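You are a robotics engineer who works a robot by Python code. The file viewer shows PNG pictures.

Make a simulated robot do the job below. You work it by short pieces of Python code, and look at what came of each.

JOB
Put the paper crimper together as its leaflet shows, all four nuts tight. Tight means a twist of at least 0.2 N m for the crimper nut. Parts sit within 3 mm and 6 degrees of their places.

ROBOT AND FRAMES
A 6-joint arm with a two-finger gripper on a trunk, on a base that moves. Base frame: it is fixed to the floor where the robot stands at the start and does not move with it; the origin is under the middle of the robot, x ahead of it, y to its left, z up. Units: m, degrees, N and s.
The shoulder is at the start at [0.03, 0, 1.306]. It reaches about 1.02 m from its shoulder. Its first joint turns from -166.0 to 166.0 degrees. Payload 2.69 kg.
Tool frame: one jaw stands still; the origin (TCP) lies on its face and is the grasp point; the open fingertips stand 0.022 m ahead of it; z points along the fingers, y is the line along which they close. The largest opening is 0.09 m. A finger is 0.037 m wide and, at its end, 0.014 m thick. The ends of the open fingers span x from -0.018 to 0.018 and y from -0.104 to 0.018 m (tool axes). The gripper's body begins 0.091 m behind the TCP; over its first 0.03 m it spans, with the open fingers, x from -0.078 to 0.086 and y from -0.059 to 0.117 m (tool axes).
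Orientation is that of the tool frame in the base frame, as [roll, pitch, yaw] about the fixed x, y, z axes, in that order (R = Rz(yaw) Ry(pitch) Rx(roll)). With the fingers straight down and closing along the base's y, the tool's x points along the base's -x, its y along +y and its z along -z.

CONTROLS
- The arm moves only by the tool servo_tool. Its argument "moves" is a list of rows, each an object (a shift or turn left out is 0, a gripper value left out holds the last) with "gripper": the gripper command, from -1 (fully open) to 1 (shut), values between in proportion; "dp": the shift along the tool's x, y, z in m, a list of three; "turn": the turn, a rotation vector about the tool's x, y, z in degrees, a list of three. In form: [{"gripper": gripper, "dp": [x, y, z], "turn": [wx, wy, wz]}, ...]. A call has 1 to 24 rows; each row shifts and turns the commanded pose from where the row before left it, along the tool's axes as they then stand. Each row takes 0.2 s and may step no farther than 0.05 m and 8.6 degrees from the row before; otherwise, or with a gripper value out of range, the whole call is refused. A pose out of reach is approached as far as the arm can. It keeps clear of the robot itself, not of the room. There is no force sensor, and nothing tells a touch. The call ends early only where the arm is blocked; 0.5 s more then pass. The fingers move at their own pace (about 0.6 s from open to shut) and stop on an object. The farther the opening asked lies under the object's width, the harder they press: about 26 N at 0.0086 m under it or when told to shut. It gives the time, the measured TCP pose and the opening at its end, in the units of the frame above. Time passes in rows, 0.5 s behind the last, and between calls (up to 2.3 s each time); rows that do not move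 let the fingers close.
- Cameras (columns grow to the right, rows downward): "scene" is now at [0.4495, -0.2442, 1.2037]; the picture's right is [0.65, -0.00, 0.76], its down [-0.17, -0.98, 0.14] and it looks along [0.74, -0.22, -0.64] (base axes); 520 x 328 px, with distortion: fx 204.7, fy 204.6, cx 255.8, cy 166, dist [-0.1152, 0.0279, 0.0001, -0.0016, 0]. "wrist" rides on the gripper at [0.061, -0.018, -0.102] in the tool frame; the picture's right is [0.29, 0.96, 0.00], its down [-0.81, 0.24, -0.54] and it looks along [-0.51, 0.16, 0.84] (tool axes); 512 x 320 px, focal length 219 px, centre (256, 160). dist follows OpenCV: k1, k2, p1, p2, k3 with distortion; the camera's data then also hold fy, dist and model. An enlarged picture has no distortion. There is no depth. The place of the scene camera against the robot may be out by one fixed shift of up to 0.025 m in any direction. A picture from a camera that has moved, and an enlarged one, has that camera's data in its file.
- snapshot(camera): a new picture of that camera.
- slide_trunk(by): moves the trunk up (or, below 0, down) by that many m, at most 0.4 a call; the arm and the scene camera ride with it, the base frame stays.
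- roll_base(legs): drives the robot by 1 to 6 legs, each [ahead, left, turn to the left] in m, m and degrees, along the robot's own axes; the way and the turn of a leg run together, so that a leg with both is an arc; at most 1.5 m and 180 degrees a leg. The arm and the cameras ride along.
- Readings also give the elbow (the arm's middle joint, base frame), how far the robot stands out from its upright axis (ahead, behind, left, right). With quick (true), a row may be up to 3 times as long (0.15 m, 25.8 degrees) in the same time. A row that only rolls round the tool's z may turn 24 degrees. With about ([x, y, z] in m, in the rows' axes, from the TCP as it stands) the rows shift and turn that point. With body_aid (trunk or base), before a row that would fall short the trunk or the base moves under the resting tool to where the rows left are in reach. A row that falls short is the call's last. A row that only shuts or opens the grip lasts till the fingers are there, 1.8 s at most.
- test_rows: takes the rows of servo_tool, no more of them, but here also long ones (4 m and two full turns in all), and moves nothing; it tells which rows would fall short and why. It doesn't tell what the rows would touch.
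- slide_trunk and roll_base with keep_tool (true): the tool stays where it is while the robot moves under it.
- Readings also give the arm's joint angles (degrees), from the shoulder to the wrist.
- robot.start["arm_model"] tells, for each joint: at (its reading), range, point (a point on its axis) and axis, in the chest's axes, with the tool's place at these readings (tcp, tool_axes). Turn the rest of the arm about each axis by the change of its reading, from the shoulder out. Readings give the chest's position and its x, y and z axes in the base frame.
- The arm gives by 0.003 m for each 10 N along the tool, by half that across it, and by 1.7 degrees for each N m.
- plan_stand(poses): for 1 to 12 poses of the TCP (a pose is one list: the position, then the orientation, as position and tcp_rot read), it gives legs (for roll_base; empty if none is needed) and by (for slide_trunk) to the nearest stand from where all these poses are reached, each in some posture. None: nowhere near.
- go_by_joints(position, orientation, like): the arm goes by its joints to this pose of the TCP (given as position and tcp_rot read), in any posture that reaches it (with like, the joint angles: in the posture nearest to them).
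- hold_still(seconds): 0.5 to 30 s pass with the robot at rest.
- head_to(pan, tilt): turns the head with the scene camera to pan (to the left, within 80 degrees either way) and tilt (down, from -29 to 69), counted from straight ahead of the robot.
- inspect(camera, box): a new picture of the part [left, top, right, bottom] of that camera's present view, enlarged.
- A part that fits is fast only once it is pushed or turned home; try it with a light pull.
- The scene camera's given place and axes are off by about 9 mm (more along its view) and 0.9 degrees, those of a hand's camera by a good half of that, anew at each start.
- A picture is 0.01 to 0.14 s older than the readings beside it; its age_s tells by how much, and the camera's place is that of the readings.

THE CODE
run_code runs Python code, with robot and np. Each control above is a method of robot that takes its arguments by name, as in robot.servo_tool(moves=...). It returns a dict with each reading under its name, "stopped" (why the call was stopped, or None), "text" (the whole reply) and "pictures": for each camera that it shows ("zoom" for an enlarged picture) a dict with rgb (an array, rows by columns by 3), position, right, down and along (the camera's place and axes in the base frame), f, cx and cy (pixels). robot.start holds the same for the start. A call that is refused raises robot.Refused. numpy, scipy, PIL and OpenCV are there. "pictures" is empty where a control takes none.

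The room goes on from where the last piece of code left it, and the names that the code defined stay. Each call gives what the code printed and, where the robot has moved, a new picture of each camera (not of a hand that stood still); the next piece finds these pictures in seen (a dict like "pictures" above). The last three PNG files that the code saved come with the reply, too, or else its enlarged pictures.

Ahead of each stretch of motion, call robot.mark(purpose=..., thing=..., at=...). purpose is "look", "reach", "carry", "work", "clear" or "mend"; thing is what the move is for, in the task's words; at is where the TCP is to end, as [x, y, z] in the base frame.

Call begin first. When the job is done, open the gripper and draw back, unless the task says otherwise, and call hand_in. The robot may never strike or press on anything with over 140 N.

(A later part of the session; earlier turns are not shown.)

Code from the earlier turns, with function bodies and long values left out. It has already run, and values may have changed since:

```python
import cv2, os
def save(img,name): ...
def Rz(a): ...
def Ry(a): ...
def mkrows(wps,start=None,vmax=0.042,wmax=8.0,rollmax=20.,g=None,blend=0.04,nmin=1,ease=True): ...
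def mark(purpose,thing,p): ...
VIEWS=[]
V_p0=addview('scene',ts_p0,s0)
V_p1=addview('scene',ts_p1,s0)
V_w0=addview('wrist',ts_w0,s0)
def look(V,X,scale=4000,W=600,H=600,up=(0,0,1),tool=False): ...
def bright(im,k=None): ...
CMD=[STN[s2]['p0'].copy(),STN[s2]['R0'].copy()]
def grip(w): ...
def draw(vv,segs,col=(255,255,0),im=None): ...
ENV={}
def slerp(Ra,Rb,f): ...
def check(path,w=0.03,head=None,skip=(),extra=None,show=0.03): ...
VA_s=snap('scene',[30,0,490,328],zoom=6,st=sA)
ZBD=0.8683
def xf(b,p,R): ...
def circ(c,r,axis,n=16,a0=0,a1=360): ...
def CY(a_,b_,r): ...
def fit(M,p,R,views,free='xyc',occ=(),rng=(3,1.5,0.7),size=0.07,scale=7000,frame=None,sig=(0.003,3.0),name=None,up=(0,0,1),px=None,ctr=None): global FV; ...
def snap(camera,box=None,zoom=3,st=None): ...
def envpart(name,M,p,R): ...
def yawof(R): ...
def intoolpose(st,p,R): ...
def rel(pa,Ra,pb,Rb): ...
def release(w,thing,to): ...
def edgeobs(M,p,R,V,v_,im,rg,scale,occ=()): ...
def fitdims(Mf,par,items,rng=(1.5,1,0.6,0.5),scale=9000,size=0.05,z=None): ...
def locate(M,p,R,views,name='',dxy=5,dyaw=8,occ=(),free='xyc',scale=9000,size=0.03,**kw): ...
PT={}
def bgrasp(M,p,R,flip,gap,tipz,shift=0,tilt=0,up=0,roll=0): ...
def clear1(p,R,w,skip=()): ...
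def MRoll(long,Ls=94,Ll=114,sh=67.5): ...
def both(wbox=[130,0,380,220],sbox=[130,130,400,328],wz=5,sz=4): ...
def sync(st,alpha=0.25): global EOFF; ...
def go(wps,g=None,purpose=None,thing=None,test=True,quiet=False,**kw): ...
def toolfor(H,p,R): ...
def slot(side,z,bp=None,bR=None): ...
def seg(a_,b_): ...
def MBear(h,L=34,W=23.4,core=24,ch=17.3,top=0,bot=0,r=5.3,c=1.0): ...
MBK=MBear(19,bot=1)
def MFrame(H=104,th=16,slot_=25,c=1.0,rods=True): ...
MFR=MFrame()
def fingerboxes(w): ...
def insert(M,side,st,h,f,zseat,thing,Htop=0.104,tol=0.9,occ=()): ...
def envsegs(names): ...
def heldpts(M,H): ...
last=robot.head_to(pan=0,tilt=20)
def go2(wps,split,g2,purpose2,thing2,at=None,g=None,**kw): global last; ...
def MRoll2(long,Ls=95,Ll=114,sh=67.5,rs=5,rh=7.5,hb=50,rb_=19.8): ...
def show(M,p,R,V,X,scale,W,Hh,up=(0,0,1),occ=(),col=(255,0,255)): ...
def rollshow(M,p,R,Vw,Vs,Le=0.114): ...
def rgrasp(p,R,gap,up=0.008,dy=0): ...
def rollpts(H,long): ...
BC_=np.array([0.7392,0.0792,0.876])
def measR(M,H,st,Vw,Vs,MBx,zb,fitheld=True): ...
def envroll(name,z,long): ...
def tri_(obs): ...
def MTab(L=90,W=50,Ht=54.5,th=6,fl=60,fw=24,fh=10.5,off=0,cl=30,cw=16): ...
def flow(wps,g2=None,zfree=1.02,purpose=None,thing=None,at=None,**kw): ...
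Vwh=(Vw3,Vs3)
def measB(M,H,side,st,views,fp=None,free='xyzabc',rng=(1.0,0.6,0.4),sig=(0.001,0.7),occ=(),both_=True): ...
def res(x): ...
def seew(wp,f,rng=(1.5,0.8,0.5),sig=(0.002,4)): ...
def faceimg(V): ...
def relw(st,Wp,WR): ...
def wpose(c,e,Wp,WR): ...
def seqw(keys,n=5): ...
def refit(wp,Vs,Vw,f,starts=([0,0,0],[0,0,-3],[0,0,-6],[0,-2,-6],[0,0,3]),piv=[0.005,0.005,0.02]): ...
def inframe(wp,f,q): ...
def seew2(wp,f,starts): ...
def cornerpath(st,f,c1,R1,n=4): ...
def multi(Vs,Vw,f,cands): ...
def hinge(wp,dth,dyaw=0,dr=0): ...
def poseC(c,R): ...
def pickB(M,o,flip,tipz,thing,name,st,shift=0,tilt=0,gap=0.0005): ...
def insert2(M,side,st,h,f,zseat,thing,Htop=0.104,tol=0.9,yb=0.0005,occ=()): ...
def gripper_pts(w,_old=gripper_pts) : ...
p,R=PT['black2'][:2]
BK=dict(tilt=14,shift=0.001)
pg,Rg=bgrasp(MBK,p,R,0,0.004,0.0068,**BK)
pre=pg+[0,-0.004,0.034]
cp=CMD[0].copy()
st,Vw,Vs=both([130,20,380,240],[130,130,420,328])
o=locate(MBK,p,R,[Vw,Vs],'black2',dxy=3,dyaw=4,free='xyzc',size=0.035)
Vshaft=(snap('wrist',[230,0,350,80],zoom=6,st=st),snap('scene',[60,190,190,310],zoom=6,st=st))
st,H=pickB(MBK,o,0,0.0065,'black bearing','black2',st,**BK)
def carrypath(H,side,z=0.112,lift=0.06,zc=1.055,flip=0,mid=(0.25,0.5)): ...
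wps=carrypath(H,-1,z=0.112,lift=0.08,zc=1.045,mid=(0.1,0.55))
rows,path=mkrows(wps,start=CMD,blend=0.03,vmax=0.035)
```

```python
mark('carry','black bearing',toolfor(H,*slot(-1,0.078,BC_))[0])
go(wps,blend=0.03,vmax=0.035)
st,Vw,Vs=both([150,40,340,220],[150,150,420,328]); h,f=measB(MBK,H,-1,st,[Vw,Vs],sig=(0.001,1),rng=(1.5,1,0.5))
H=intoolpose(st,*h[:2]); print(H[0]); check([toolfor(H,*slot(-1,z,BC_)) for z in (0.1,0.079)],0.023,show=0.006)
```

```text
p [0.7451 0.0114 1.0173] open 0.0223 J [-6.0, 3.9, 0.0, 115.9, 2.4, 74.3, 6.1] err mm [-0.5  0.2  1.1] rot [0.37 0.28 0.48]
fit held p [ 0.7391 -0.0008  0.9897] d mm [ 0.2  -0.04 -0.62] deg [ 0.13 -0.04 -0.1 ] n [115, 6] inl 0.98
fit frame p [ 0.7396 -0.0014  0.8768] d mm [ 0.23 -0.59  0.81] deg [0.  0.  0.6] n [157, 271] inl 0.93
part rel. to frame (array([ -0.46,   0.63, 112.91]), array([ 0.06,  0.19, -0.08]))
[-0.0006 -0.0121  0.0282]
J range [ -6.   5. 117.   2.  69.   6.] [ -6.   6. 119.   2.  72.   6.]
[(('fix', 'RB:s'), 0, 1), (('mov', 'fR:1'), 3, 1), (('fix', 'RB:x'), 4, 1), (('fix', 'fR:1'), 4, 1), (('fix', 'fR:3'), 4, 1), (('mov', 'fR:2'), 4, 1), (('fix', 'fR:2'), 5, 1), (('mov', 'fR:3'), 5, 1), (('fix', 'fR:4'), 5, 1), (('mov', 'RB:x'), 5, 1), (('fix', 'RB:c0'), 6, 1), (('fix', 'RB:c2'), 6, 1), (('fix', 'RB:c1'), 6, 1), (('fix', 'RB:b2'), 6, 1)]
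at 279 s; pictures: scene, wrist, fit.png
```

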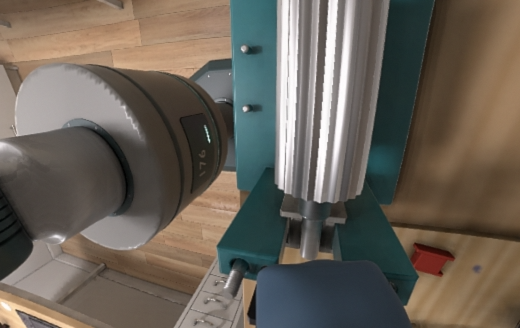

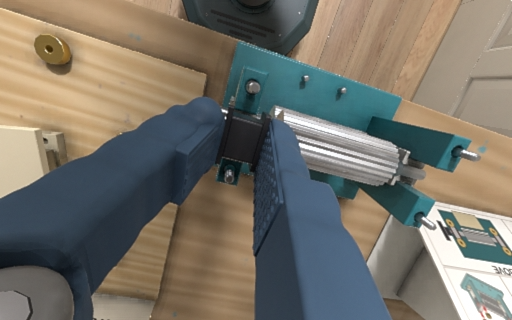

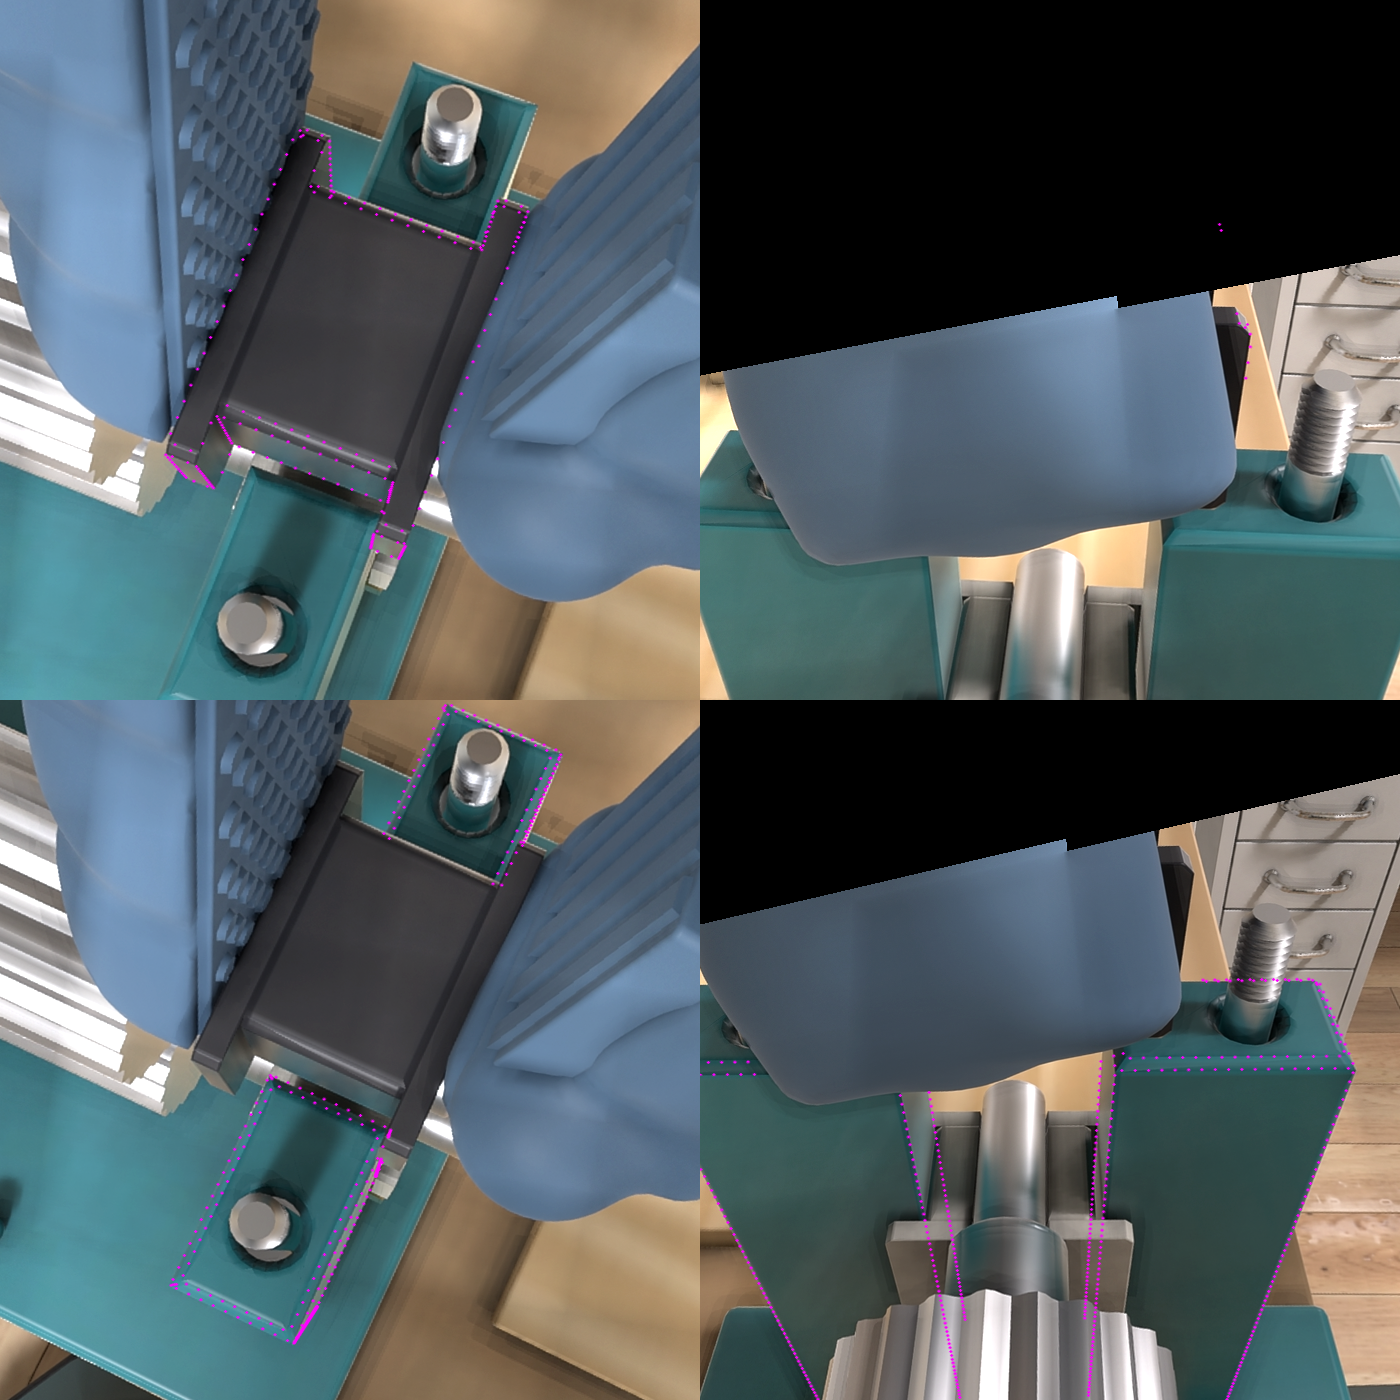

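```python
st,h,f,ok=insert2(MBK,-1,st,h,f,0.0785,'black bearing',yb=0.0005); print(ok,last['opening'])
if ok:
    cp=CMD[0].copy(); release(0.033,'black bearing',cp+[0,0.003,0.035])
    go([(cp+[0,0.002,0.003],CMD[1]),(cp+[0,0.003,0.035],CMD[1])],blend=0.002,vmax=0.03)
    def seat(M,side,z,extra=()):
        st,Vw,Vs=both([150,40,340,260],[150,150,420,328])
        f_=fit(MFR,*slot(side,0,BC_),[Vw,Vs],'xyzc',scale=7000,size=0.06,name='frame',rng=(2,1.0,0.5),ctr=[0,0,0.085],occ=[xf(b,*slot(side,z,BC_)) for b in M['boxes']]+list(extra))
        h_=fit(M,f_[0]+[0,0,z],f_[1],[Vw,Vs],'xyz',scale=11000,size=0.036,name='part',rng=(2,1.0,0.5),occ=[xf(b,*f_[:2]) for b in MFR['boxes']]); print(rel(*h_[:2],*f_[:2])); save(h_[2],'a.png'); return st,Vw,Vs,f_,h_
    st,Vw,Vs,f_,h_=seat(MBK,-1,0.0755)
```

```text
p [0.7457 0.0115 0.9984] open 0.0223 J [-6.0, 5.0, 0.0, 117.8, 2.3, 71.0, 6.0] err mm [-0.1  0.9  0. ] rot [ 0.18 -0.25 -0.06]
settled err mm [0.1 0.4 0.2] rot [ 0.02 -0.19 -0.13]
p [0.7463 0.0101 0.9832] open 0.0223 J [-5.9, 6.1, 0.0, 119.1, 2.3, 68.5, 5.8] err mm [ 0.5 -0.1  0.8] rot [ 0.18 -0.25 -0.06]
settled err mm [ 0.7 -0.   0.8] rot [ 0.1  -0.19 -0.08]
True 0.0223
p [0.7464 0.0099 0.9831] open 0.0333 J [-5.8, 6.1, 0.0, 119.1, 2.3, 68.6, 5.7] err mm [ 0.6 -0.3  0.7] rot [ 0.18 -0.25 -0.06]
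p [0.7463 0.0122 1.0186] open 0.0333 J [-6.2, 3.8, 0.0, 115.9, 2.3, 74.1, 6.3] err mm [ 0.5 -1.   1.2] rot [ 0.18 -0.25 -0.06]
fit frame p [ 0.7401 -0.0018  0.8765] d mm [ 0.7  -0.98  0.46] deg [0.   0.   0.56] n [220, 181] inl 0.88
fit part p [ 0.7402 -0.0018  0.9523] d mm [ 0.08 -0.02  0.38] deg [0. 0. 0.] n [89, 75] inl 0.88
(array([ 0.08, -0.02, 75.88]), array([0., 0., 0.]))
at 283 s; pictures: scene, wrist, a.png
```

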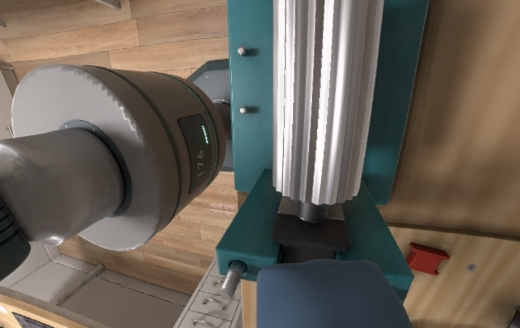

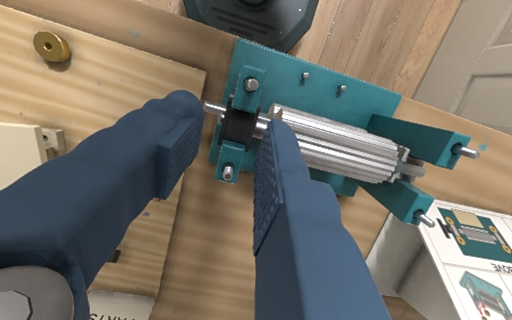

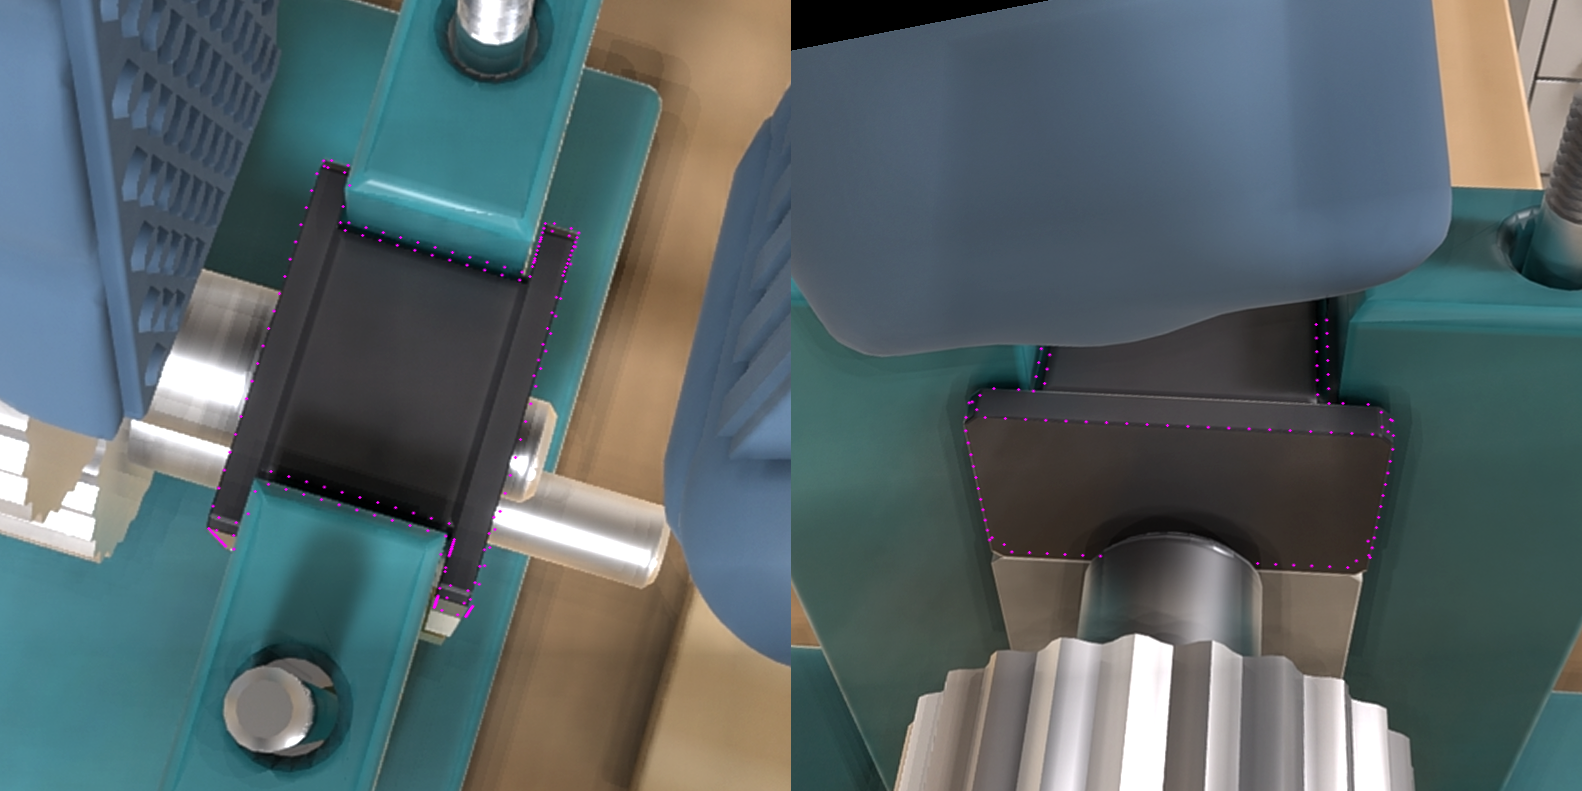

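```python
envpart('kR',MBK,*slot(-1,0.0755,BC_))
print(type(VIEWS),len(VIEWS))
def sees(V,X):
    try:
        v_=look(V,X,1500,120,120); return (v_['rgb'].sum(2)>0).mean()
    except Exception as e: return 0
cw=np.array([0.965,-0.124,0.892])
i0=next(i for i,V in enumerate(VIEWS) if V is Vwh[0]); cand=[(i,round(sees(V,cw),2)) for i,V in enumerate(VIEWS) if i>=i0-4]
cand=[c_ for c_ in cand if c_[1]>0.6]; print(cand)
ims=[]
for i,_ in cand[:20]:
    im=bright(look(VIEWS[i],cw,3500,350,350)['rgb']).copy(); cv2.putText(im,str(i),(5,20),0,0.7,(255,255,0),2); ims.append(im)
while len(ims)%5: ims.append(ims[0]*0)
save(np.vstack([np.hstack(ims[k:k+5]) for k in range(0,len(ims),5)]),'a.png')
c0=np.array([0.948,-0.124,0.885]); save(np.hstack([bright(look(V,c0,6000,480,480)['rgb']) for V in (V_p0,V_p1,VA_s,V_w0)]),'b.png')
```

```text
<class 'list'> 156
[(87, np.float64(0.74)), (89, np.float64(1.0)), (106, np.float64(0.82)), (119, np.float64(1.0)), (139, np.float64(1.0)), (141, np.float64(0.8)), (143, np.float64(0.67))]
at 283 s; pictures: a.png, b.png
```

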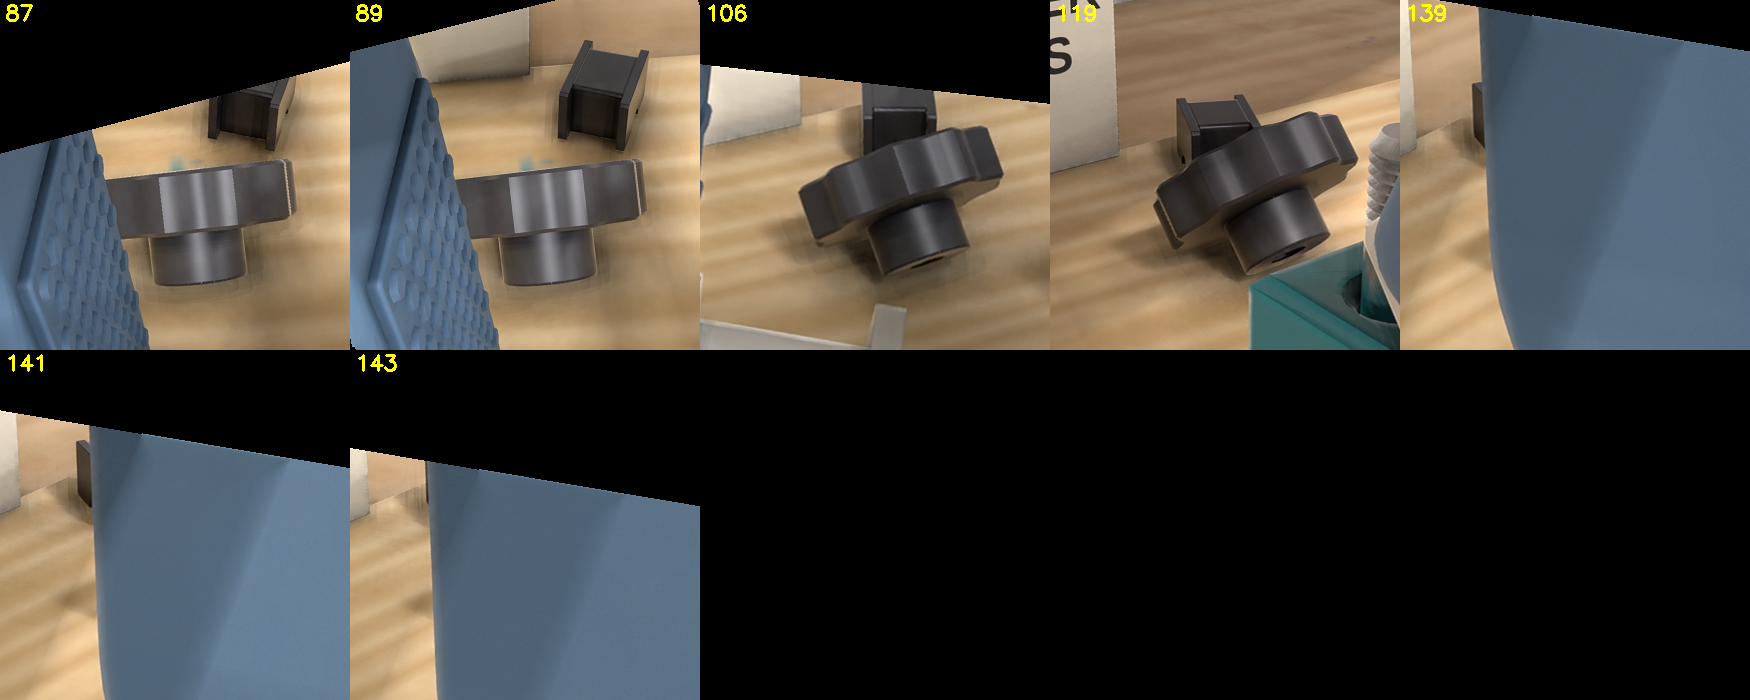

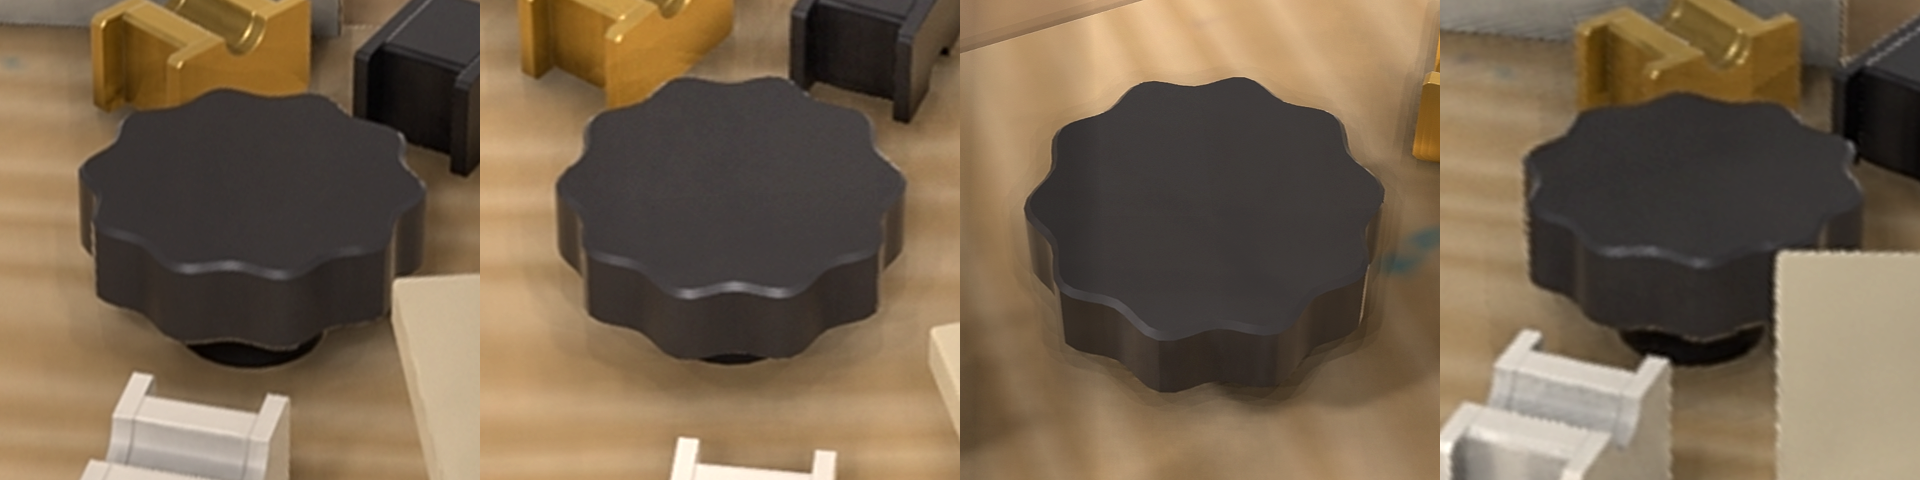

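```python
def MWheel(ro=28.7,ri=25.6,Ht=30,lh=14.5,rh=13,bore=5.3):
    th=np.linspace(0,2*np.pi,61); r_=ri+(ro-ri)*(0.5+0.5*np.cos(10*th))**1.3; E=[]
    for z,dr in ((Ht-0.8,0),(lh+0.8,0)):
        P=np.c_[(r_-dr)*np.cos(th),(r_-dr)*np.sin(th),np.full(61,z)]/1000; E+=list(zip(P[:-1],P[1:]))
    E+=circ((0,0,0.6),rh,2,24)+circ((0,0,lh),rh,2,24)+circ((0,0,0),bore+0.5,2,12)
    Bx=[]
    for a_ in range(0,180,36):
        Bx.append((np.array([0,0,(Ht+lh)/2000]),np.array([ro-0.9,2.2,(Ht-lh)/2])/1000,Rz(a_))); Bx.append((np.array([0,0,(Ht+lh)/2000]),np.array([ri-0.3,8,(Ht-lh)/2])/1000,Rz(a_+18)))
    for a_ in range(0,180,30): Bx.append((np.array([0,0,lh/2000]),np.array([rh*0.955,rh*0.26,lh/2])/1000,Rz(a_)))
    return dict(edges=E,boxes=Bx,ctr=[0,0,0.018],cyl=[CY((0,0,1),(0,0,lh-0.5),rh)])
best=None
for yw in (0,9,18,27):
    o_=fit(MWheel(),[0.948,-0.124,ZBD],Rz(yw),[V_p0,V_p1,VA_s],'xyzc',rng=(3,2,1,0.6),size=0.045,scale=6000,name='up',sig=(0.003,8))
```

```text
fit up p [ 0.9478 -0.124   0.8682] d mm [-0.15  0.03 -0.08] deg [0.   0.   1.72] n [37, 33, 29] inl 0.83
fit up p [ 0.9482 -0.1258  0.8677] d mm [ 0.16 -1.82 -0.6 ] deg [0.   0.   5.16] n [70, 61, 75] inl 0.71
fit up p [ 0.9481 -0.1259  0.8677] d mm [ 0.08 -1.94 -0.62] deg [ 0.    0.   -2.35] n [64, 66, 84] inl 0.74
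fit up p [ 0.9481 -0.1256  0.8677] d mm [ 0.11 -1.65 -0.59] deg [ 0.    0.   -9.45] n [61, 53, 69] inl 0.80
at 283 s; pictures: none, as the robot has not moved
```

```python
dw_,pw_=fitdims(MWheel,[28.7,25.6,29.5,14.5,13],[(np.array([0.9481,-0.1258,ZBD]),Rz(16),[V_p0,V_p1,VA_s,V_w0])],rng=(1.5,1,0.6,0.5),scale=7000,size=0.045)
MW=MWheel(*dw_)
save(np.hstack([show(MW,*pw_[0],V,c0,6000,480,480) for V in (V_p0,V_p1,VA_s,V_w0)]),'b.png')
VW_=[VIEWS[i] for i in (89,90,106,119)]
import io,contextlib
def qfit(*a,**k):
    buf=io.StringIO()
    with contextlib.redirect_stdout(buf): w_=fit(*a,**k)
    s_=buf.getvalue(); n_=sum(eval(s_.split(' n ')[1].split(' inl')[0])); return n_*float(s_.split('inl')[1]),w_
vv=[look(V,cw,3500,350,350) for V in VW_]; vv=[{k:(np.array(x,float) if k in('along','right','down','position') else x) for k,x in v_.items()} for v_ in vv]
hub=tri_([(vv[2],(227,262)),(vv[3],(243,255)),(vv[0],(198,283))]); print(hub)
out=[]
for az in (-12,-4,4):
  for tl in (42,50):
    for ph in (0,18):
        out.append(qfit(MW,hub,Rz(az)@Ry(tl)@Rz(ph),VW_,'xyzabc',rng=(3,2,1.2,0.7),size=0.045,scale=6000,sig=(0.004,8)))
out.sort(key=lambda x:-x[0]); print([round(x[0]) for x in out]); ow=out[0][1]; print(ow[0],ow[1][:,2]); save(ow[2][:,:1620],'a.png')
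```

```text
dims [29.09 26.16 29.74 14.72 13.35] poses [[948.0, -125.9, 15.4]]
[ 0.9366 -0.1262  0.8778]
[271, 263, 253, 250, 249, 245, 237, 235, 228, 224, 220, 207]
[ 0.939  -0.1271  0.8764] [0.691  0.0191 0.7226]
at 283 s; pictures: b.png, a.png
```

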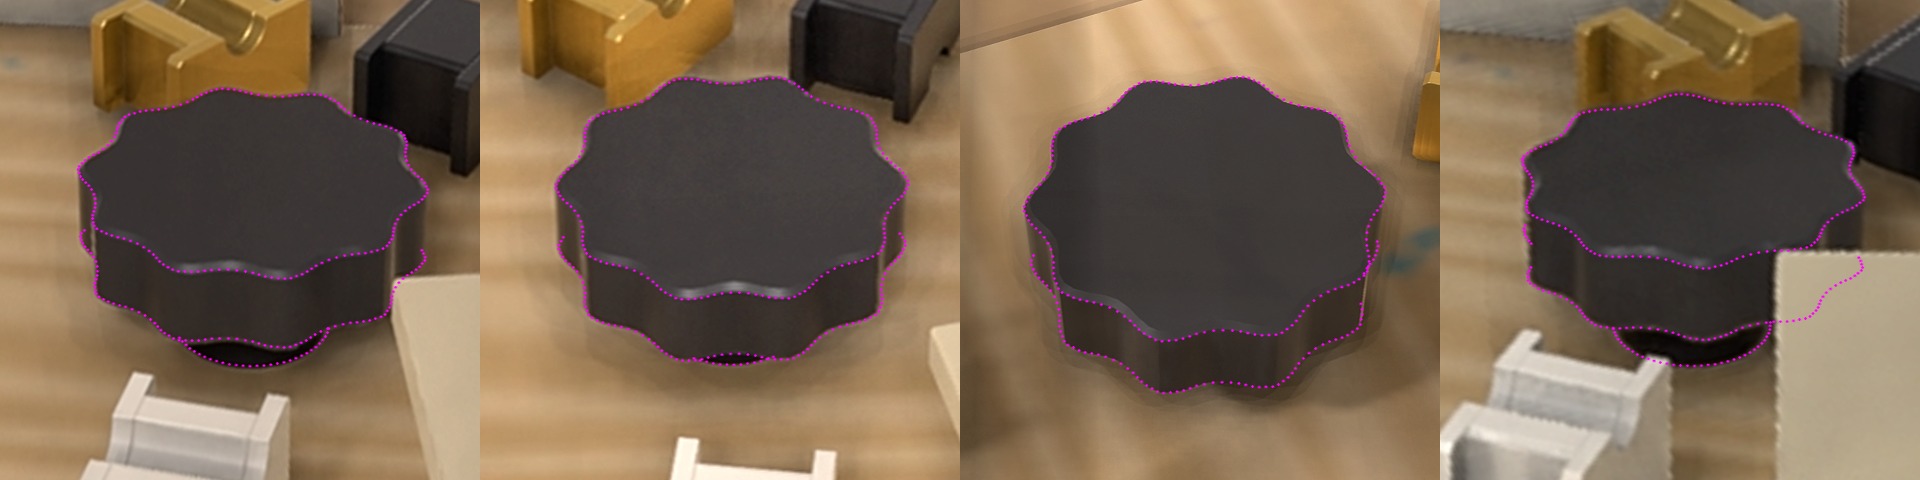

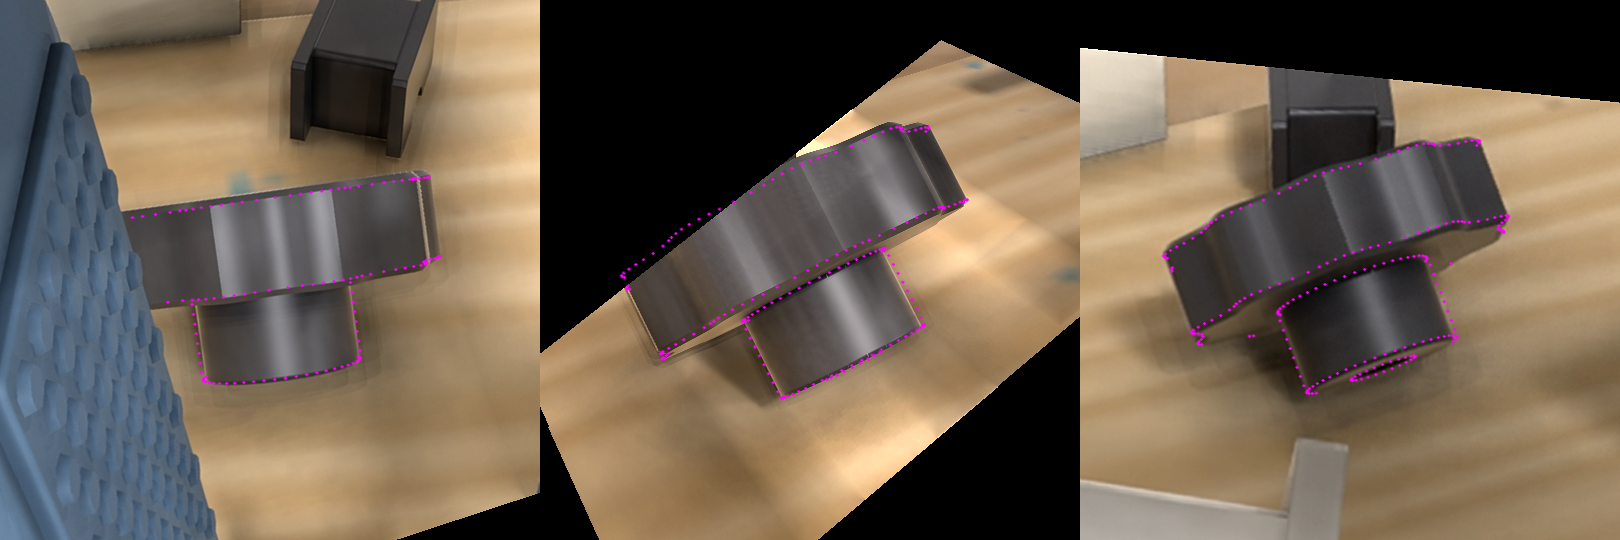

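```python
ENV.pop('wheel:0',None); envpart('wheel',MW,*ow[:2]); PT['wheel']=ow[:2]
p,R=PT['black1'][:2]
o_=qfit(MBK,p+[0.001,0,0],R,[VIEWS[89],VIEWS[106],VIEWS[119]],'xyc',rng=(2,1.2,0.7),size=0.035,scale=7000,occ=[ENV[k] for k in ENV if k.startswith('wheel')])[1]; print(o_[0],yawof(o_[1]))
for shift,tilt in ((0,0),(0,-6),(-0.003,-6),(-0.003,-10),(0,-10),(0,-14)):
    pg,Rg=bgrasp(MBK,p,R,0,0.002,0.0065,shift=shift,tilt=tilt); print(shift,tilt)
    check([(pg-Rg[:,2]*u,Rg) for u in (0.06,0.03,0.015,0)],0.034,skip=[k for k in ENV if k.startswith('black1')]+['board','bench'],show=0.016)
```

```text
[ 1.0172 -0.1588  0.8683] -25.651636347957947
0 0
J range [11. 37. 76.  0. 60. 16.] [11. 40. 80.  0. 67. 16.]
[(('fix', 'sign'), 0, 1), (('head', 'sign'), 6, 3)]
0 -6
J range [10. 32. 84. -2. 51. 18.] [10. 36. 86. -2. 58. 18.]
[(('fix', 'sign'), 3, 3), (('head', 'sign'), 5, 3)]
-0.003 -6
J range [10. 32. 85. -2. 51. 18.] [10. 36. 87. -2. 58. 18.]
[(('head', 'sign'), 5, 3), (('fix', 'sign'), 6, 3)]
-0.003 -10
J range [ 9. 29. 90. -4. 45. 20.] [10. 34. 91. -4. 52. 20.]
[(('head', 'sign'), 5, 3), (('fix', 'sign'), 7, 3)]
0 -10
J range [ 9. 29. 89. -4. 46. 20.] [10. 34. 90. -4. 52. 20.]
[(('head', 'sign'), 4, 3), (('fix', 'sign'), 5, 3)]
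0 -14
J range [ 9. 27. 94. -6. 40. 22.] [ 9. 33. 94. -6. 46. 22.]
[(('head', 'sign'), 5, 3), (('fix', 'sign'), 6, 3)]
at 283 s; pictures: none, as the robot has not moved
```

```python
p=np.array([1.016,-0.158,ZBD]); BK=dict(shift=-0.003,tilt=-7)
pg,Rg=bgrasp(MBK,p,R,0,0.002,0.0065,**BK)
for hd in ((0,20),(0,8),(0,0),(0,30),(0,40),(15,20),(-15,20),(25,20),(-25,20)):
    print(hd); check([(pg-Rg[:,2]*u,Rg) for u in (0.06,0.03,0.015,0)],0.034,head=hd,skip=[k for k in ENV if k!='sign'],show=0.04)
```

```text
(0, 20)
J range [10. 31. 86. -3. 50. 18.] [10. 36. 88. -2. 56. 19.]
[(('head', 'sign'), 5, 3), (('fix', 'sign'), 6, 3), (('body', 'sign'), 24, 3)]
(0, 8)
J range [10. 31. 86. -3. 50. 18.] [10. 36. 88. -2. 56. 19.]
[(('fix', 'sign'), 6, 3), (('head', 'sign'), 13, 3), (('body', 'sign'), 24, 3)]
(0, 0)
J range [10. 31. 86. -3. 50. 18.] [10. 36. 88. -2. 56. 19.]
[(('fix', 'sign'), 6, 3), (('head', 'sign'), 15, 3), (('body', 'sign'), 24, 3)]
(0, 30)
J range [10. 31. 86. -3. 50. 18.] [10. 36. 88. -2. 56. 19.]
[(('head', 'sign'), -3, 3), (('fix', 'sign'), 6, 3), (('body', 'sign'), 24, 3)]
(0, 40)
J range [10. 31. 86. -3. 50. 18.] [10. 36. 88. -2. 56. 19.]
[(('head', 'sign'), 0, 3), (('fix', 'sign'), 6, 3), (('body', 'sign'), 24, 3)]
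(15, 20)
J range [10. 31. 86. -3. 50. 18.] [10. 36. 88. -2. 56. 19.]
[(('head', 'sign'), 3, 3), (('fix', 'sign'), 6, 3), (('body', 'sign'), 24, 3)]
(-15, 20)
J range [10. 31. 86. -3. 50. 18.] [10. 36. 88. -2. 56. 19.]
[(('head', 'sign'), 2, 3), (('fix', 'sign'), 6, 3), (('body', 'sign'), 24, 3)]
(25, 20)
J range [10. 31. 86. -3. 50. 18.] [10. 36. 88. -2. 56. 19.]
[(('head', 'sign'), 2, 3), (('fix', 'sign'), 6, 3), (('body', 'sign'), 24, 3)]
(-25, 20)
J range [10. 31. 86. -3. 50. 18.] [10. 36. 88. -2. 56. 19.]
[(('head', 'sign'), 0, 3), (('fix', 'sign'), 6, 3), (('body', 'sign'), 24, 3)]
at 283 s; pictures: none, as the robot has not moved
```

```python
pg,Rg=bgrasp(MBK,p,R,0,0.003,0.0065,**BK); pre=pg-Rg[:,2]*0.034
mark('reach','black bearing',pg); last=robot.head_to(pan=0,tilt=8)
cp=CMD[0].copy()
wps=[(cp+[0.008,0,0.03],CMD[1]),(np.array([0.86,-0.06,1.035]),slerp(CMD[1],Rg,0.5)),(pg-Rg[:,2]*0.095+[-0.004,0,0],Rg),(pre,Rg)]
rows,path=mkrows(wps,start=CMD,blend=0.03); check(path,0.034,show=0.03)
```

```text
J range [-6.  4. 86. -2. 54.  6.] [ 10.  33. 113.   2.  77.  19.]
[(('fix', 'sign'), 9, 10), (('fix', 'black1:1'), 20, 10), (('fix', 'rod1'), 21, 0), (('fix', 'black1:2'), 21, 10), (('mov', 'black1:0'), 23, 10), (('mov', 'black1:2'), 25, 10), (('mov', 'rod1'), 28, 0)]
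at 284 s; pictures: scene, wrist
```

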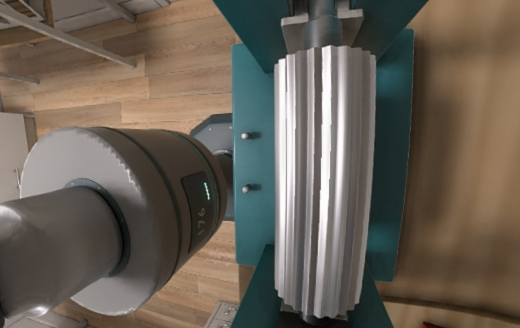

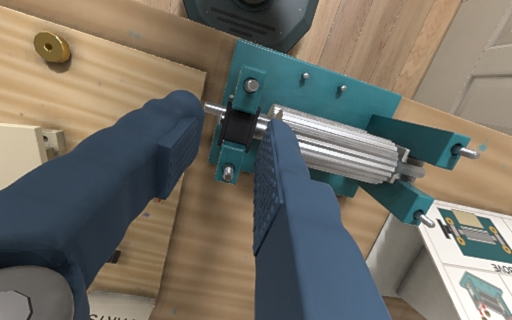

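```python
go(wps,g=grip(0.034),blend=0.03)
st,Vw,Vs=both([60,0,400,260],[130,130,420,328])
o=locate(MBK,p,R,[Vw,Vs],'black1',dxy=3,dyaw=4,free='xyzc',size=0.035,occ=[ENV['sign']]+[ENV[k] for k in ENV if k.startswith('wheel')]); print(yawof(o[1])); save(o[2],'a.png')
Vwh2=snap('wrist',[150,0,400,130],zoom=6,st=st)
vv=look(Vw,[1.02,-0.14,0.89],6000,900,900); save(np.hstack([draw(vv,envsegs(['sign'])),show(MW,*ow[:2],Vwh2,cw,7000,800,900)]),'b.png')
```

```text
p [ 1.0154 -0.1396  0.9297] open 0.0333 J [9.5, 32.6, 0.0, 86.9, -2.4, 53.7, 18.7] err mm [ 1.6  0.3 -0.7] rot [ 0.18  0.14 -0.04]
fit black1 (coarse [ 0.  -0.5], yaw -25.4) p [ 1.0157 -0.1583  0.8692] d mm [-0.32  0.23  0.9 ] deg [ 0.    0.   -0.27] n [143, 32] inl 0.89
-25.72297988563225
at 287 s; pictures: scene, wrist, a.png, b.png
```

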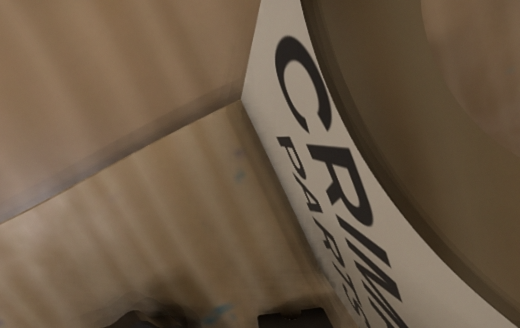

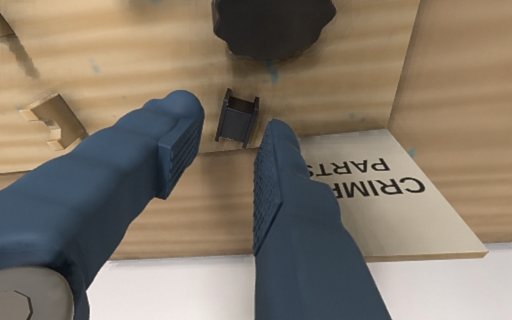

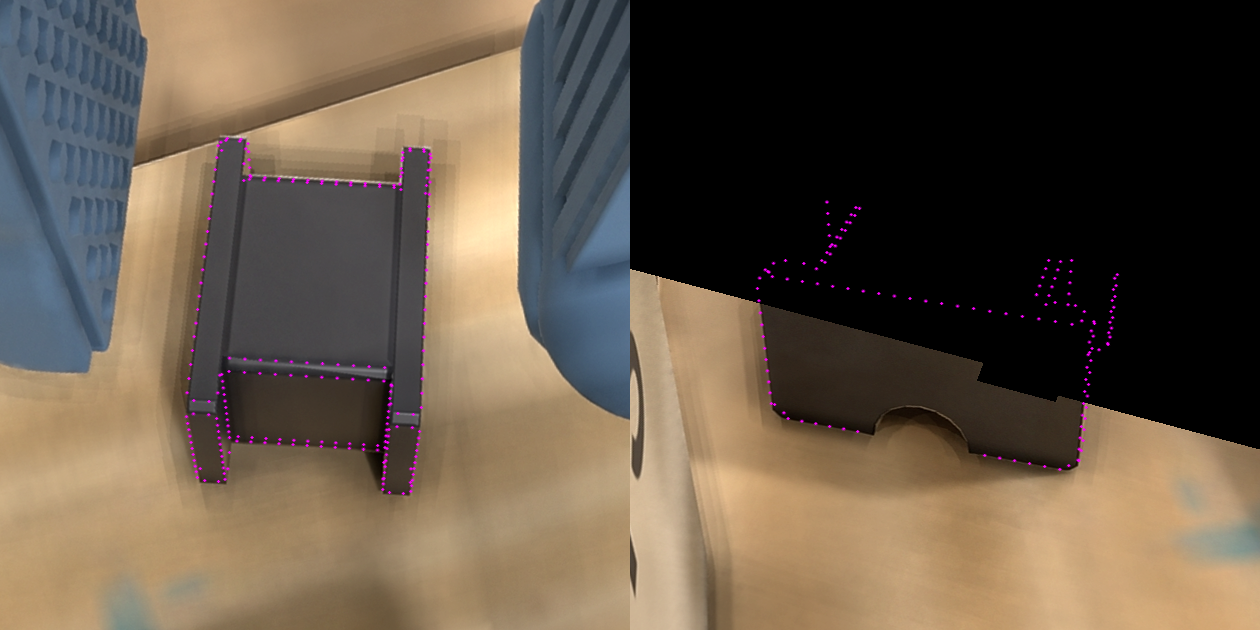

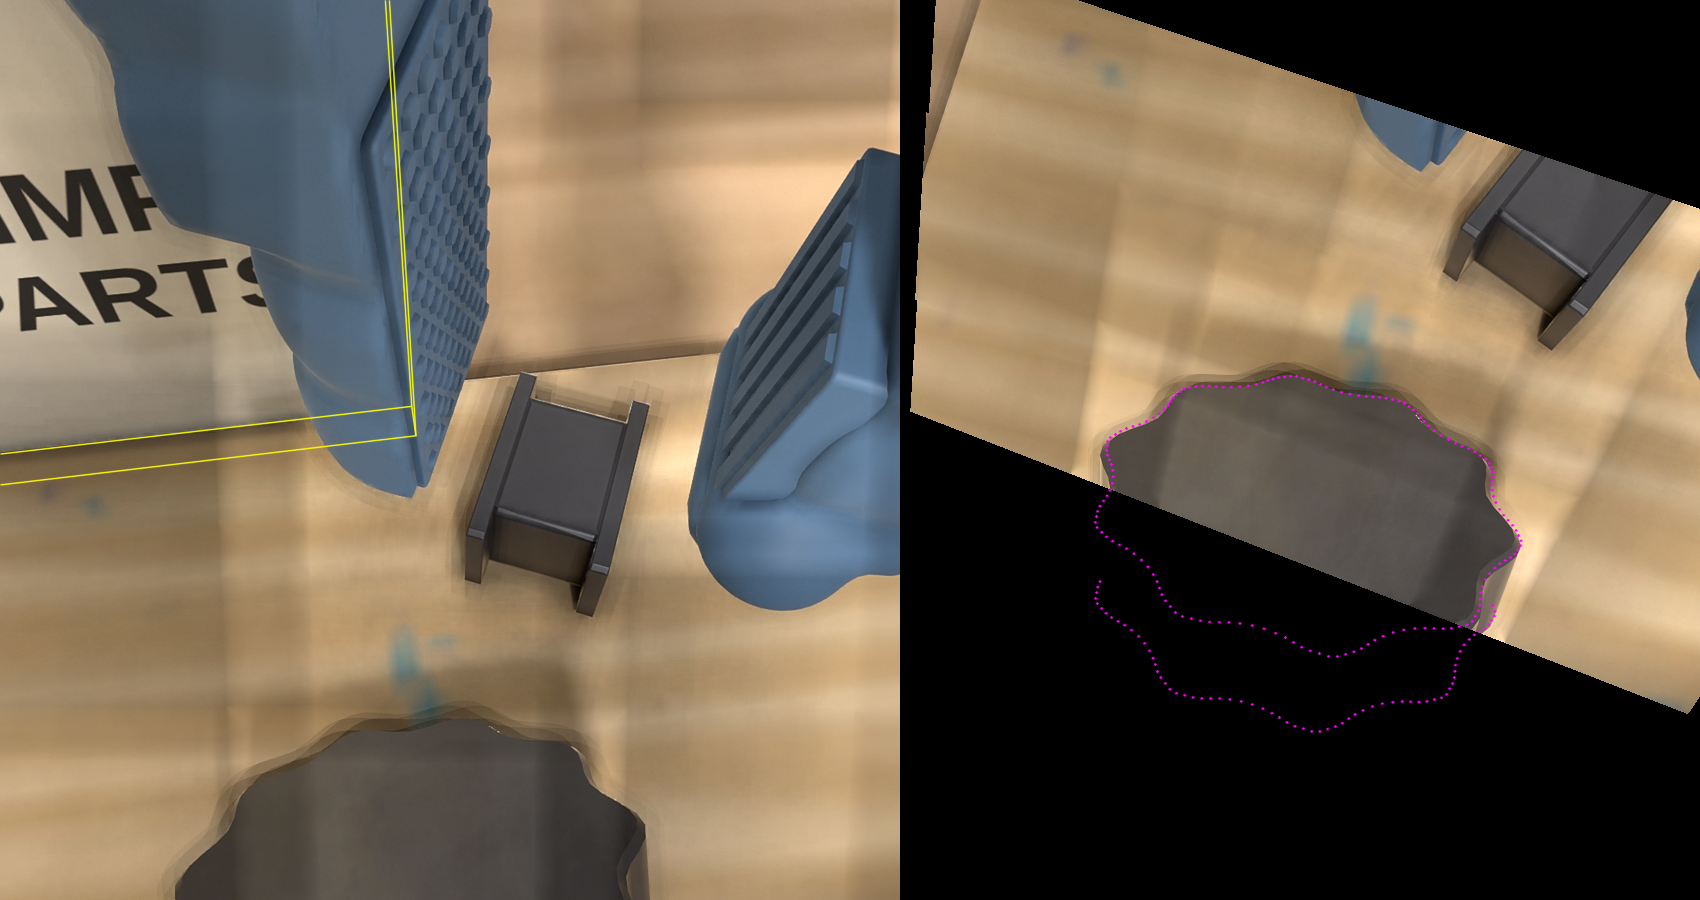

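```python
st,H=pickB(MBK,o,0,0.0062,'black bearing','black1',st,**BK)
tp_,tR_=toolfor(H,*slot(1,0.112,BC_))
wps=[(CMD[0]-CMD[1][:,2]*0.08,CMD[1]),(np.array([0.92,-0.06,1.04]),slerp(CMD[1],tR_,0.5)),(tp_+[0.006,-0.006,0.03],tR_),(tp_,tR_)]
rows,path=mkrows(wps,start=CMD,blend=0.03,vmax=0.038); check(path,0.023,extra=heldpts(MBK,H),show=0.02)
for w_ in (0.023,0.027): check([toolfor(H,*slot(1,z,BC_)) for z in (0.1,0.09,0.078)],w_,show=0.006)
```

```text
p [ 1.0161 -0.144   0.897 ] open 0.0333 J [9.9, 34.6, 0.0, 89.1, -2.7, 49.2, 19.2] err mm [-0.   0.2 -0.2] rot [ 0.   -0.22 -0.06]
settled err mm [-0.5  0.2 -0.5] rot [-0.03 -0.22 -0.21]
p [ 1.0153 -0.1442  0.8976] open 0.0225 J [9.9, 34.6, 0.0, 89.0, -2.7, 49.4, 19.2] err mm [-0.8  0.   0.4] rot [ 0.   -0.22 -0.06]
fit held p [ 1.0169 -0.158   0.8691] d mm [-0.93  0.18  0.18] deg [-0.07 -0.58  0.29] n [135, 0] inl 0.96
in hand [-0.0038 -0.0119  0.0291] [ 0.0822 -6.599  -0.0404]
J range [-33.  -2.  86.  -5.  52.  13.] [ 10.  34. 121.  -2.  60.  37.]
[(('held', 'fL:0'), 9, 15), (('held', 'fL:1'), 9, 15), (('fix', 'sign'), 9, 0), (('held', 'rod3'), 10, 15), (('fix', 'rod2'), 11, 15), (('held', 'rod2'), 11, 15), (('mov', 'rod2'), 14, 15), (('fix', 'fL:0'), 14, 15), (('fix', 'rod3'), 16, 15), (('fix', 'fL:1'), 18, 15), (('mov', 'fL:0'), 18, 15), (('held', 'sign'), 19, 0), (('held', 'board'), 20, 0)]
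J range [-33.  -0. 122.  -5.  49.  37.] [-33.   1. 124.  -5.  53.  38.]
[(('mov', 'RB:b2'), 2, 2), (('mov', 'RB:c1'), 2, 2), (('mov', 'RB:s'), 2, 2), (('mov', 'RB:c0'), 3, 2), (('mov', 'RB:b1'), 3, 2), (('mov', 'RB:c2'), 3, 2), (('mov', 'fL:0'), 3, 2), (('fix', 'fL:0'), 4, 1), (('fix', 'RB:x'), 4, 2), (('fix', 'fL:1'), 4, 1), (('mov', 'RB:x'), 5, 2), (('mov', 'RB:b0'), 5, 2)]
J range [-33.  -0. 122.  -5.  49.  37.] [-33.   1. 124.  -5.  53.  38.]
[(('mov', 'RB:b1'), -2, 2), (('mov', 'RB:c0'), -2, 2), (('mov', 'RB:b2'), -2, 2), (('mov', 'RB:c1'), -2, 2), (('mov', 'RB:c2'), 1, 2), (('mov', 'RB:s'), 1, 2), (('mov', 'RB:b0'), 2, 2), (('fix', 'fL:0'), 4, 1), (('fix', 'RB:x'), 4, 2), (('mov', 'RB:x'), 4, 2), (('fix', 'fL:1'), 4, 1)]
at 289 s; pictures: scene, wrist, a.png
```

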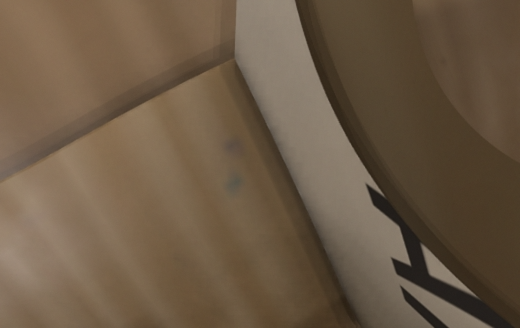

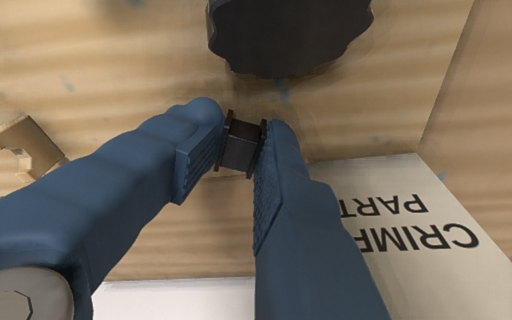

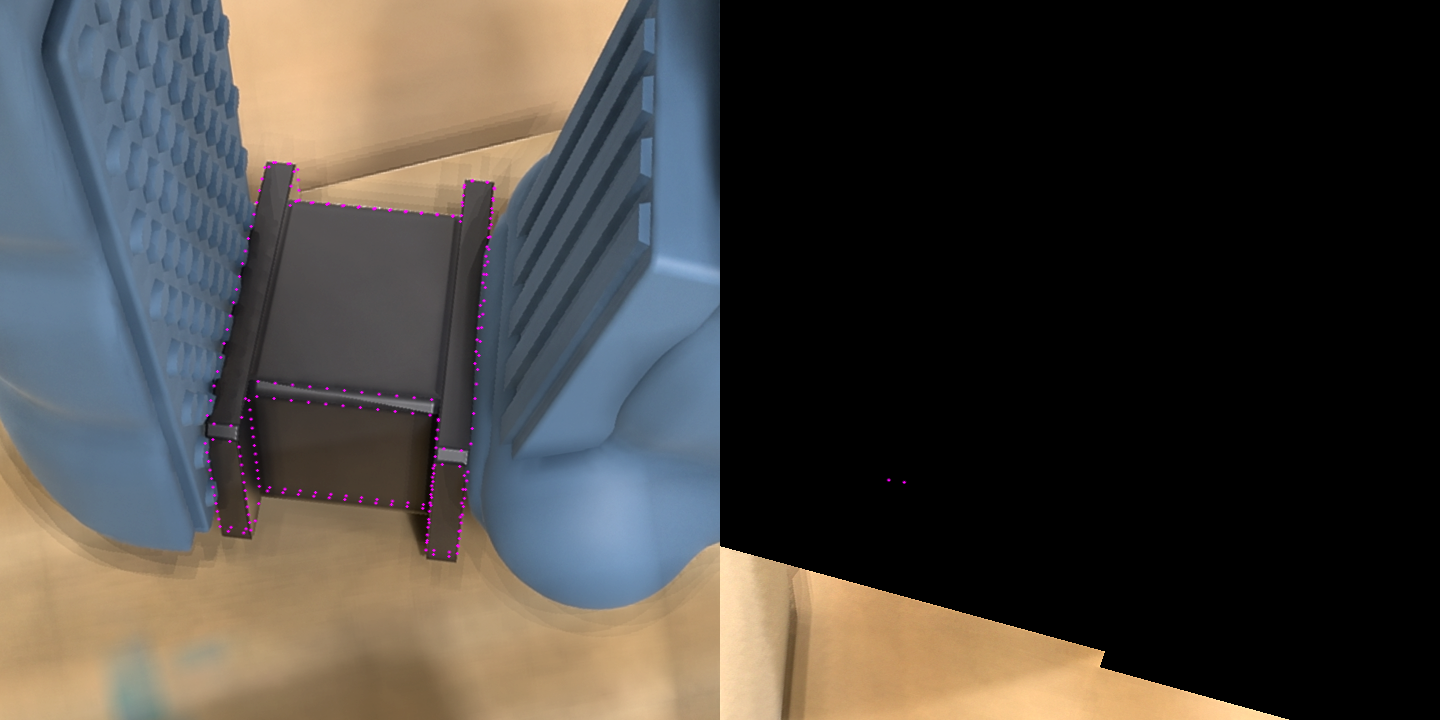

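```python
mark('carry','black bearing',toolfor(H,*slot(1,0.078,BC_))[0])
go(wps,blend=0.03,vmax=0.038)
last=robot.head_to(pan=0,tilt=20)
st,Vw,Vs=both([150,40,340,220],[150,150,420,328]); h,f=measB(MBK,H,1,st,[Vw,Vs],sig=(0.001,1),rng=(1.5,1,0.5))
H=intoolpose(st,*h[:2]); print(H[0])
```

```text
p [0.7299 0.172  1.0172] open 0.0225 J [-33.4, -1.5, 0.0, 121.3, -4.7, 54.3, 37.7] err mm [-1.9  0.9  0.8] rot [ 0.44 -0.5  -0.35]
fit held p [0.7382 0.1594 0.9885] d mm [ 0.04 -0.1  -0.01] deg [0.43 0.56 0.03] n [152] inl 0.94
fit frame p [0.7387 0.1594 0.8776] d mm [-0.34  0.17  1.61] deg [0.  0.  0.8] n [198, 225] inl 0.89
part rel. to frame (array([ -0.52,   0.04, 110.87]), array([-0.19,  0.1 , -1.25]))
[-0.0038 -0.012   0.0291]
at 294 s; pictures: scene, wrist, fit.png
```

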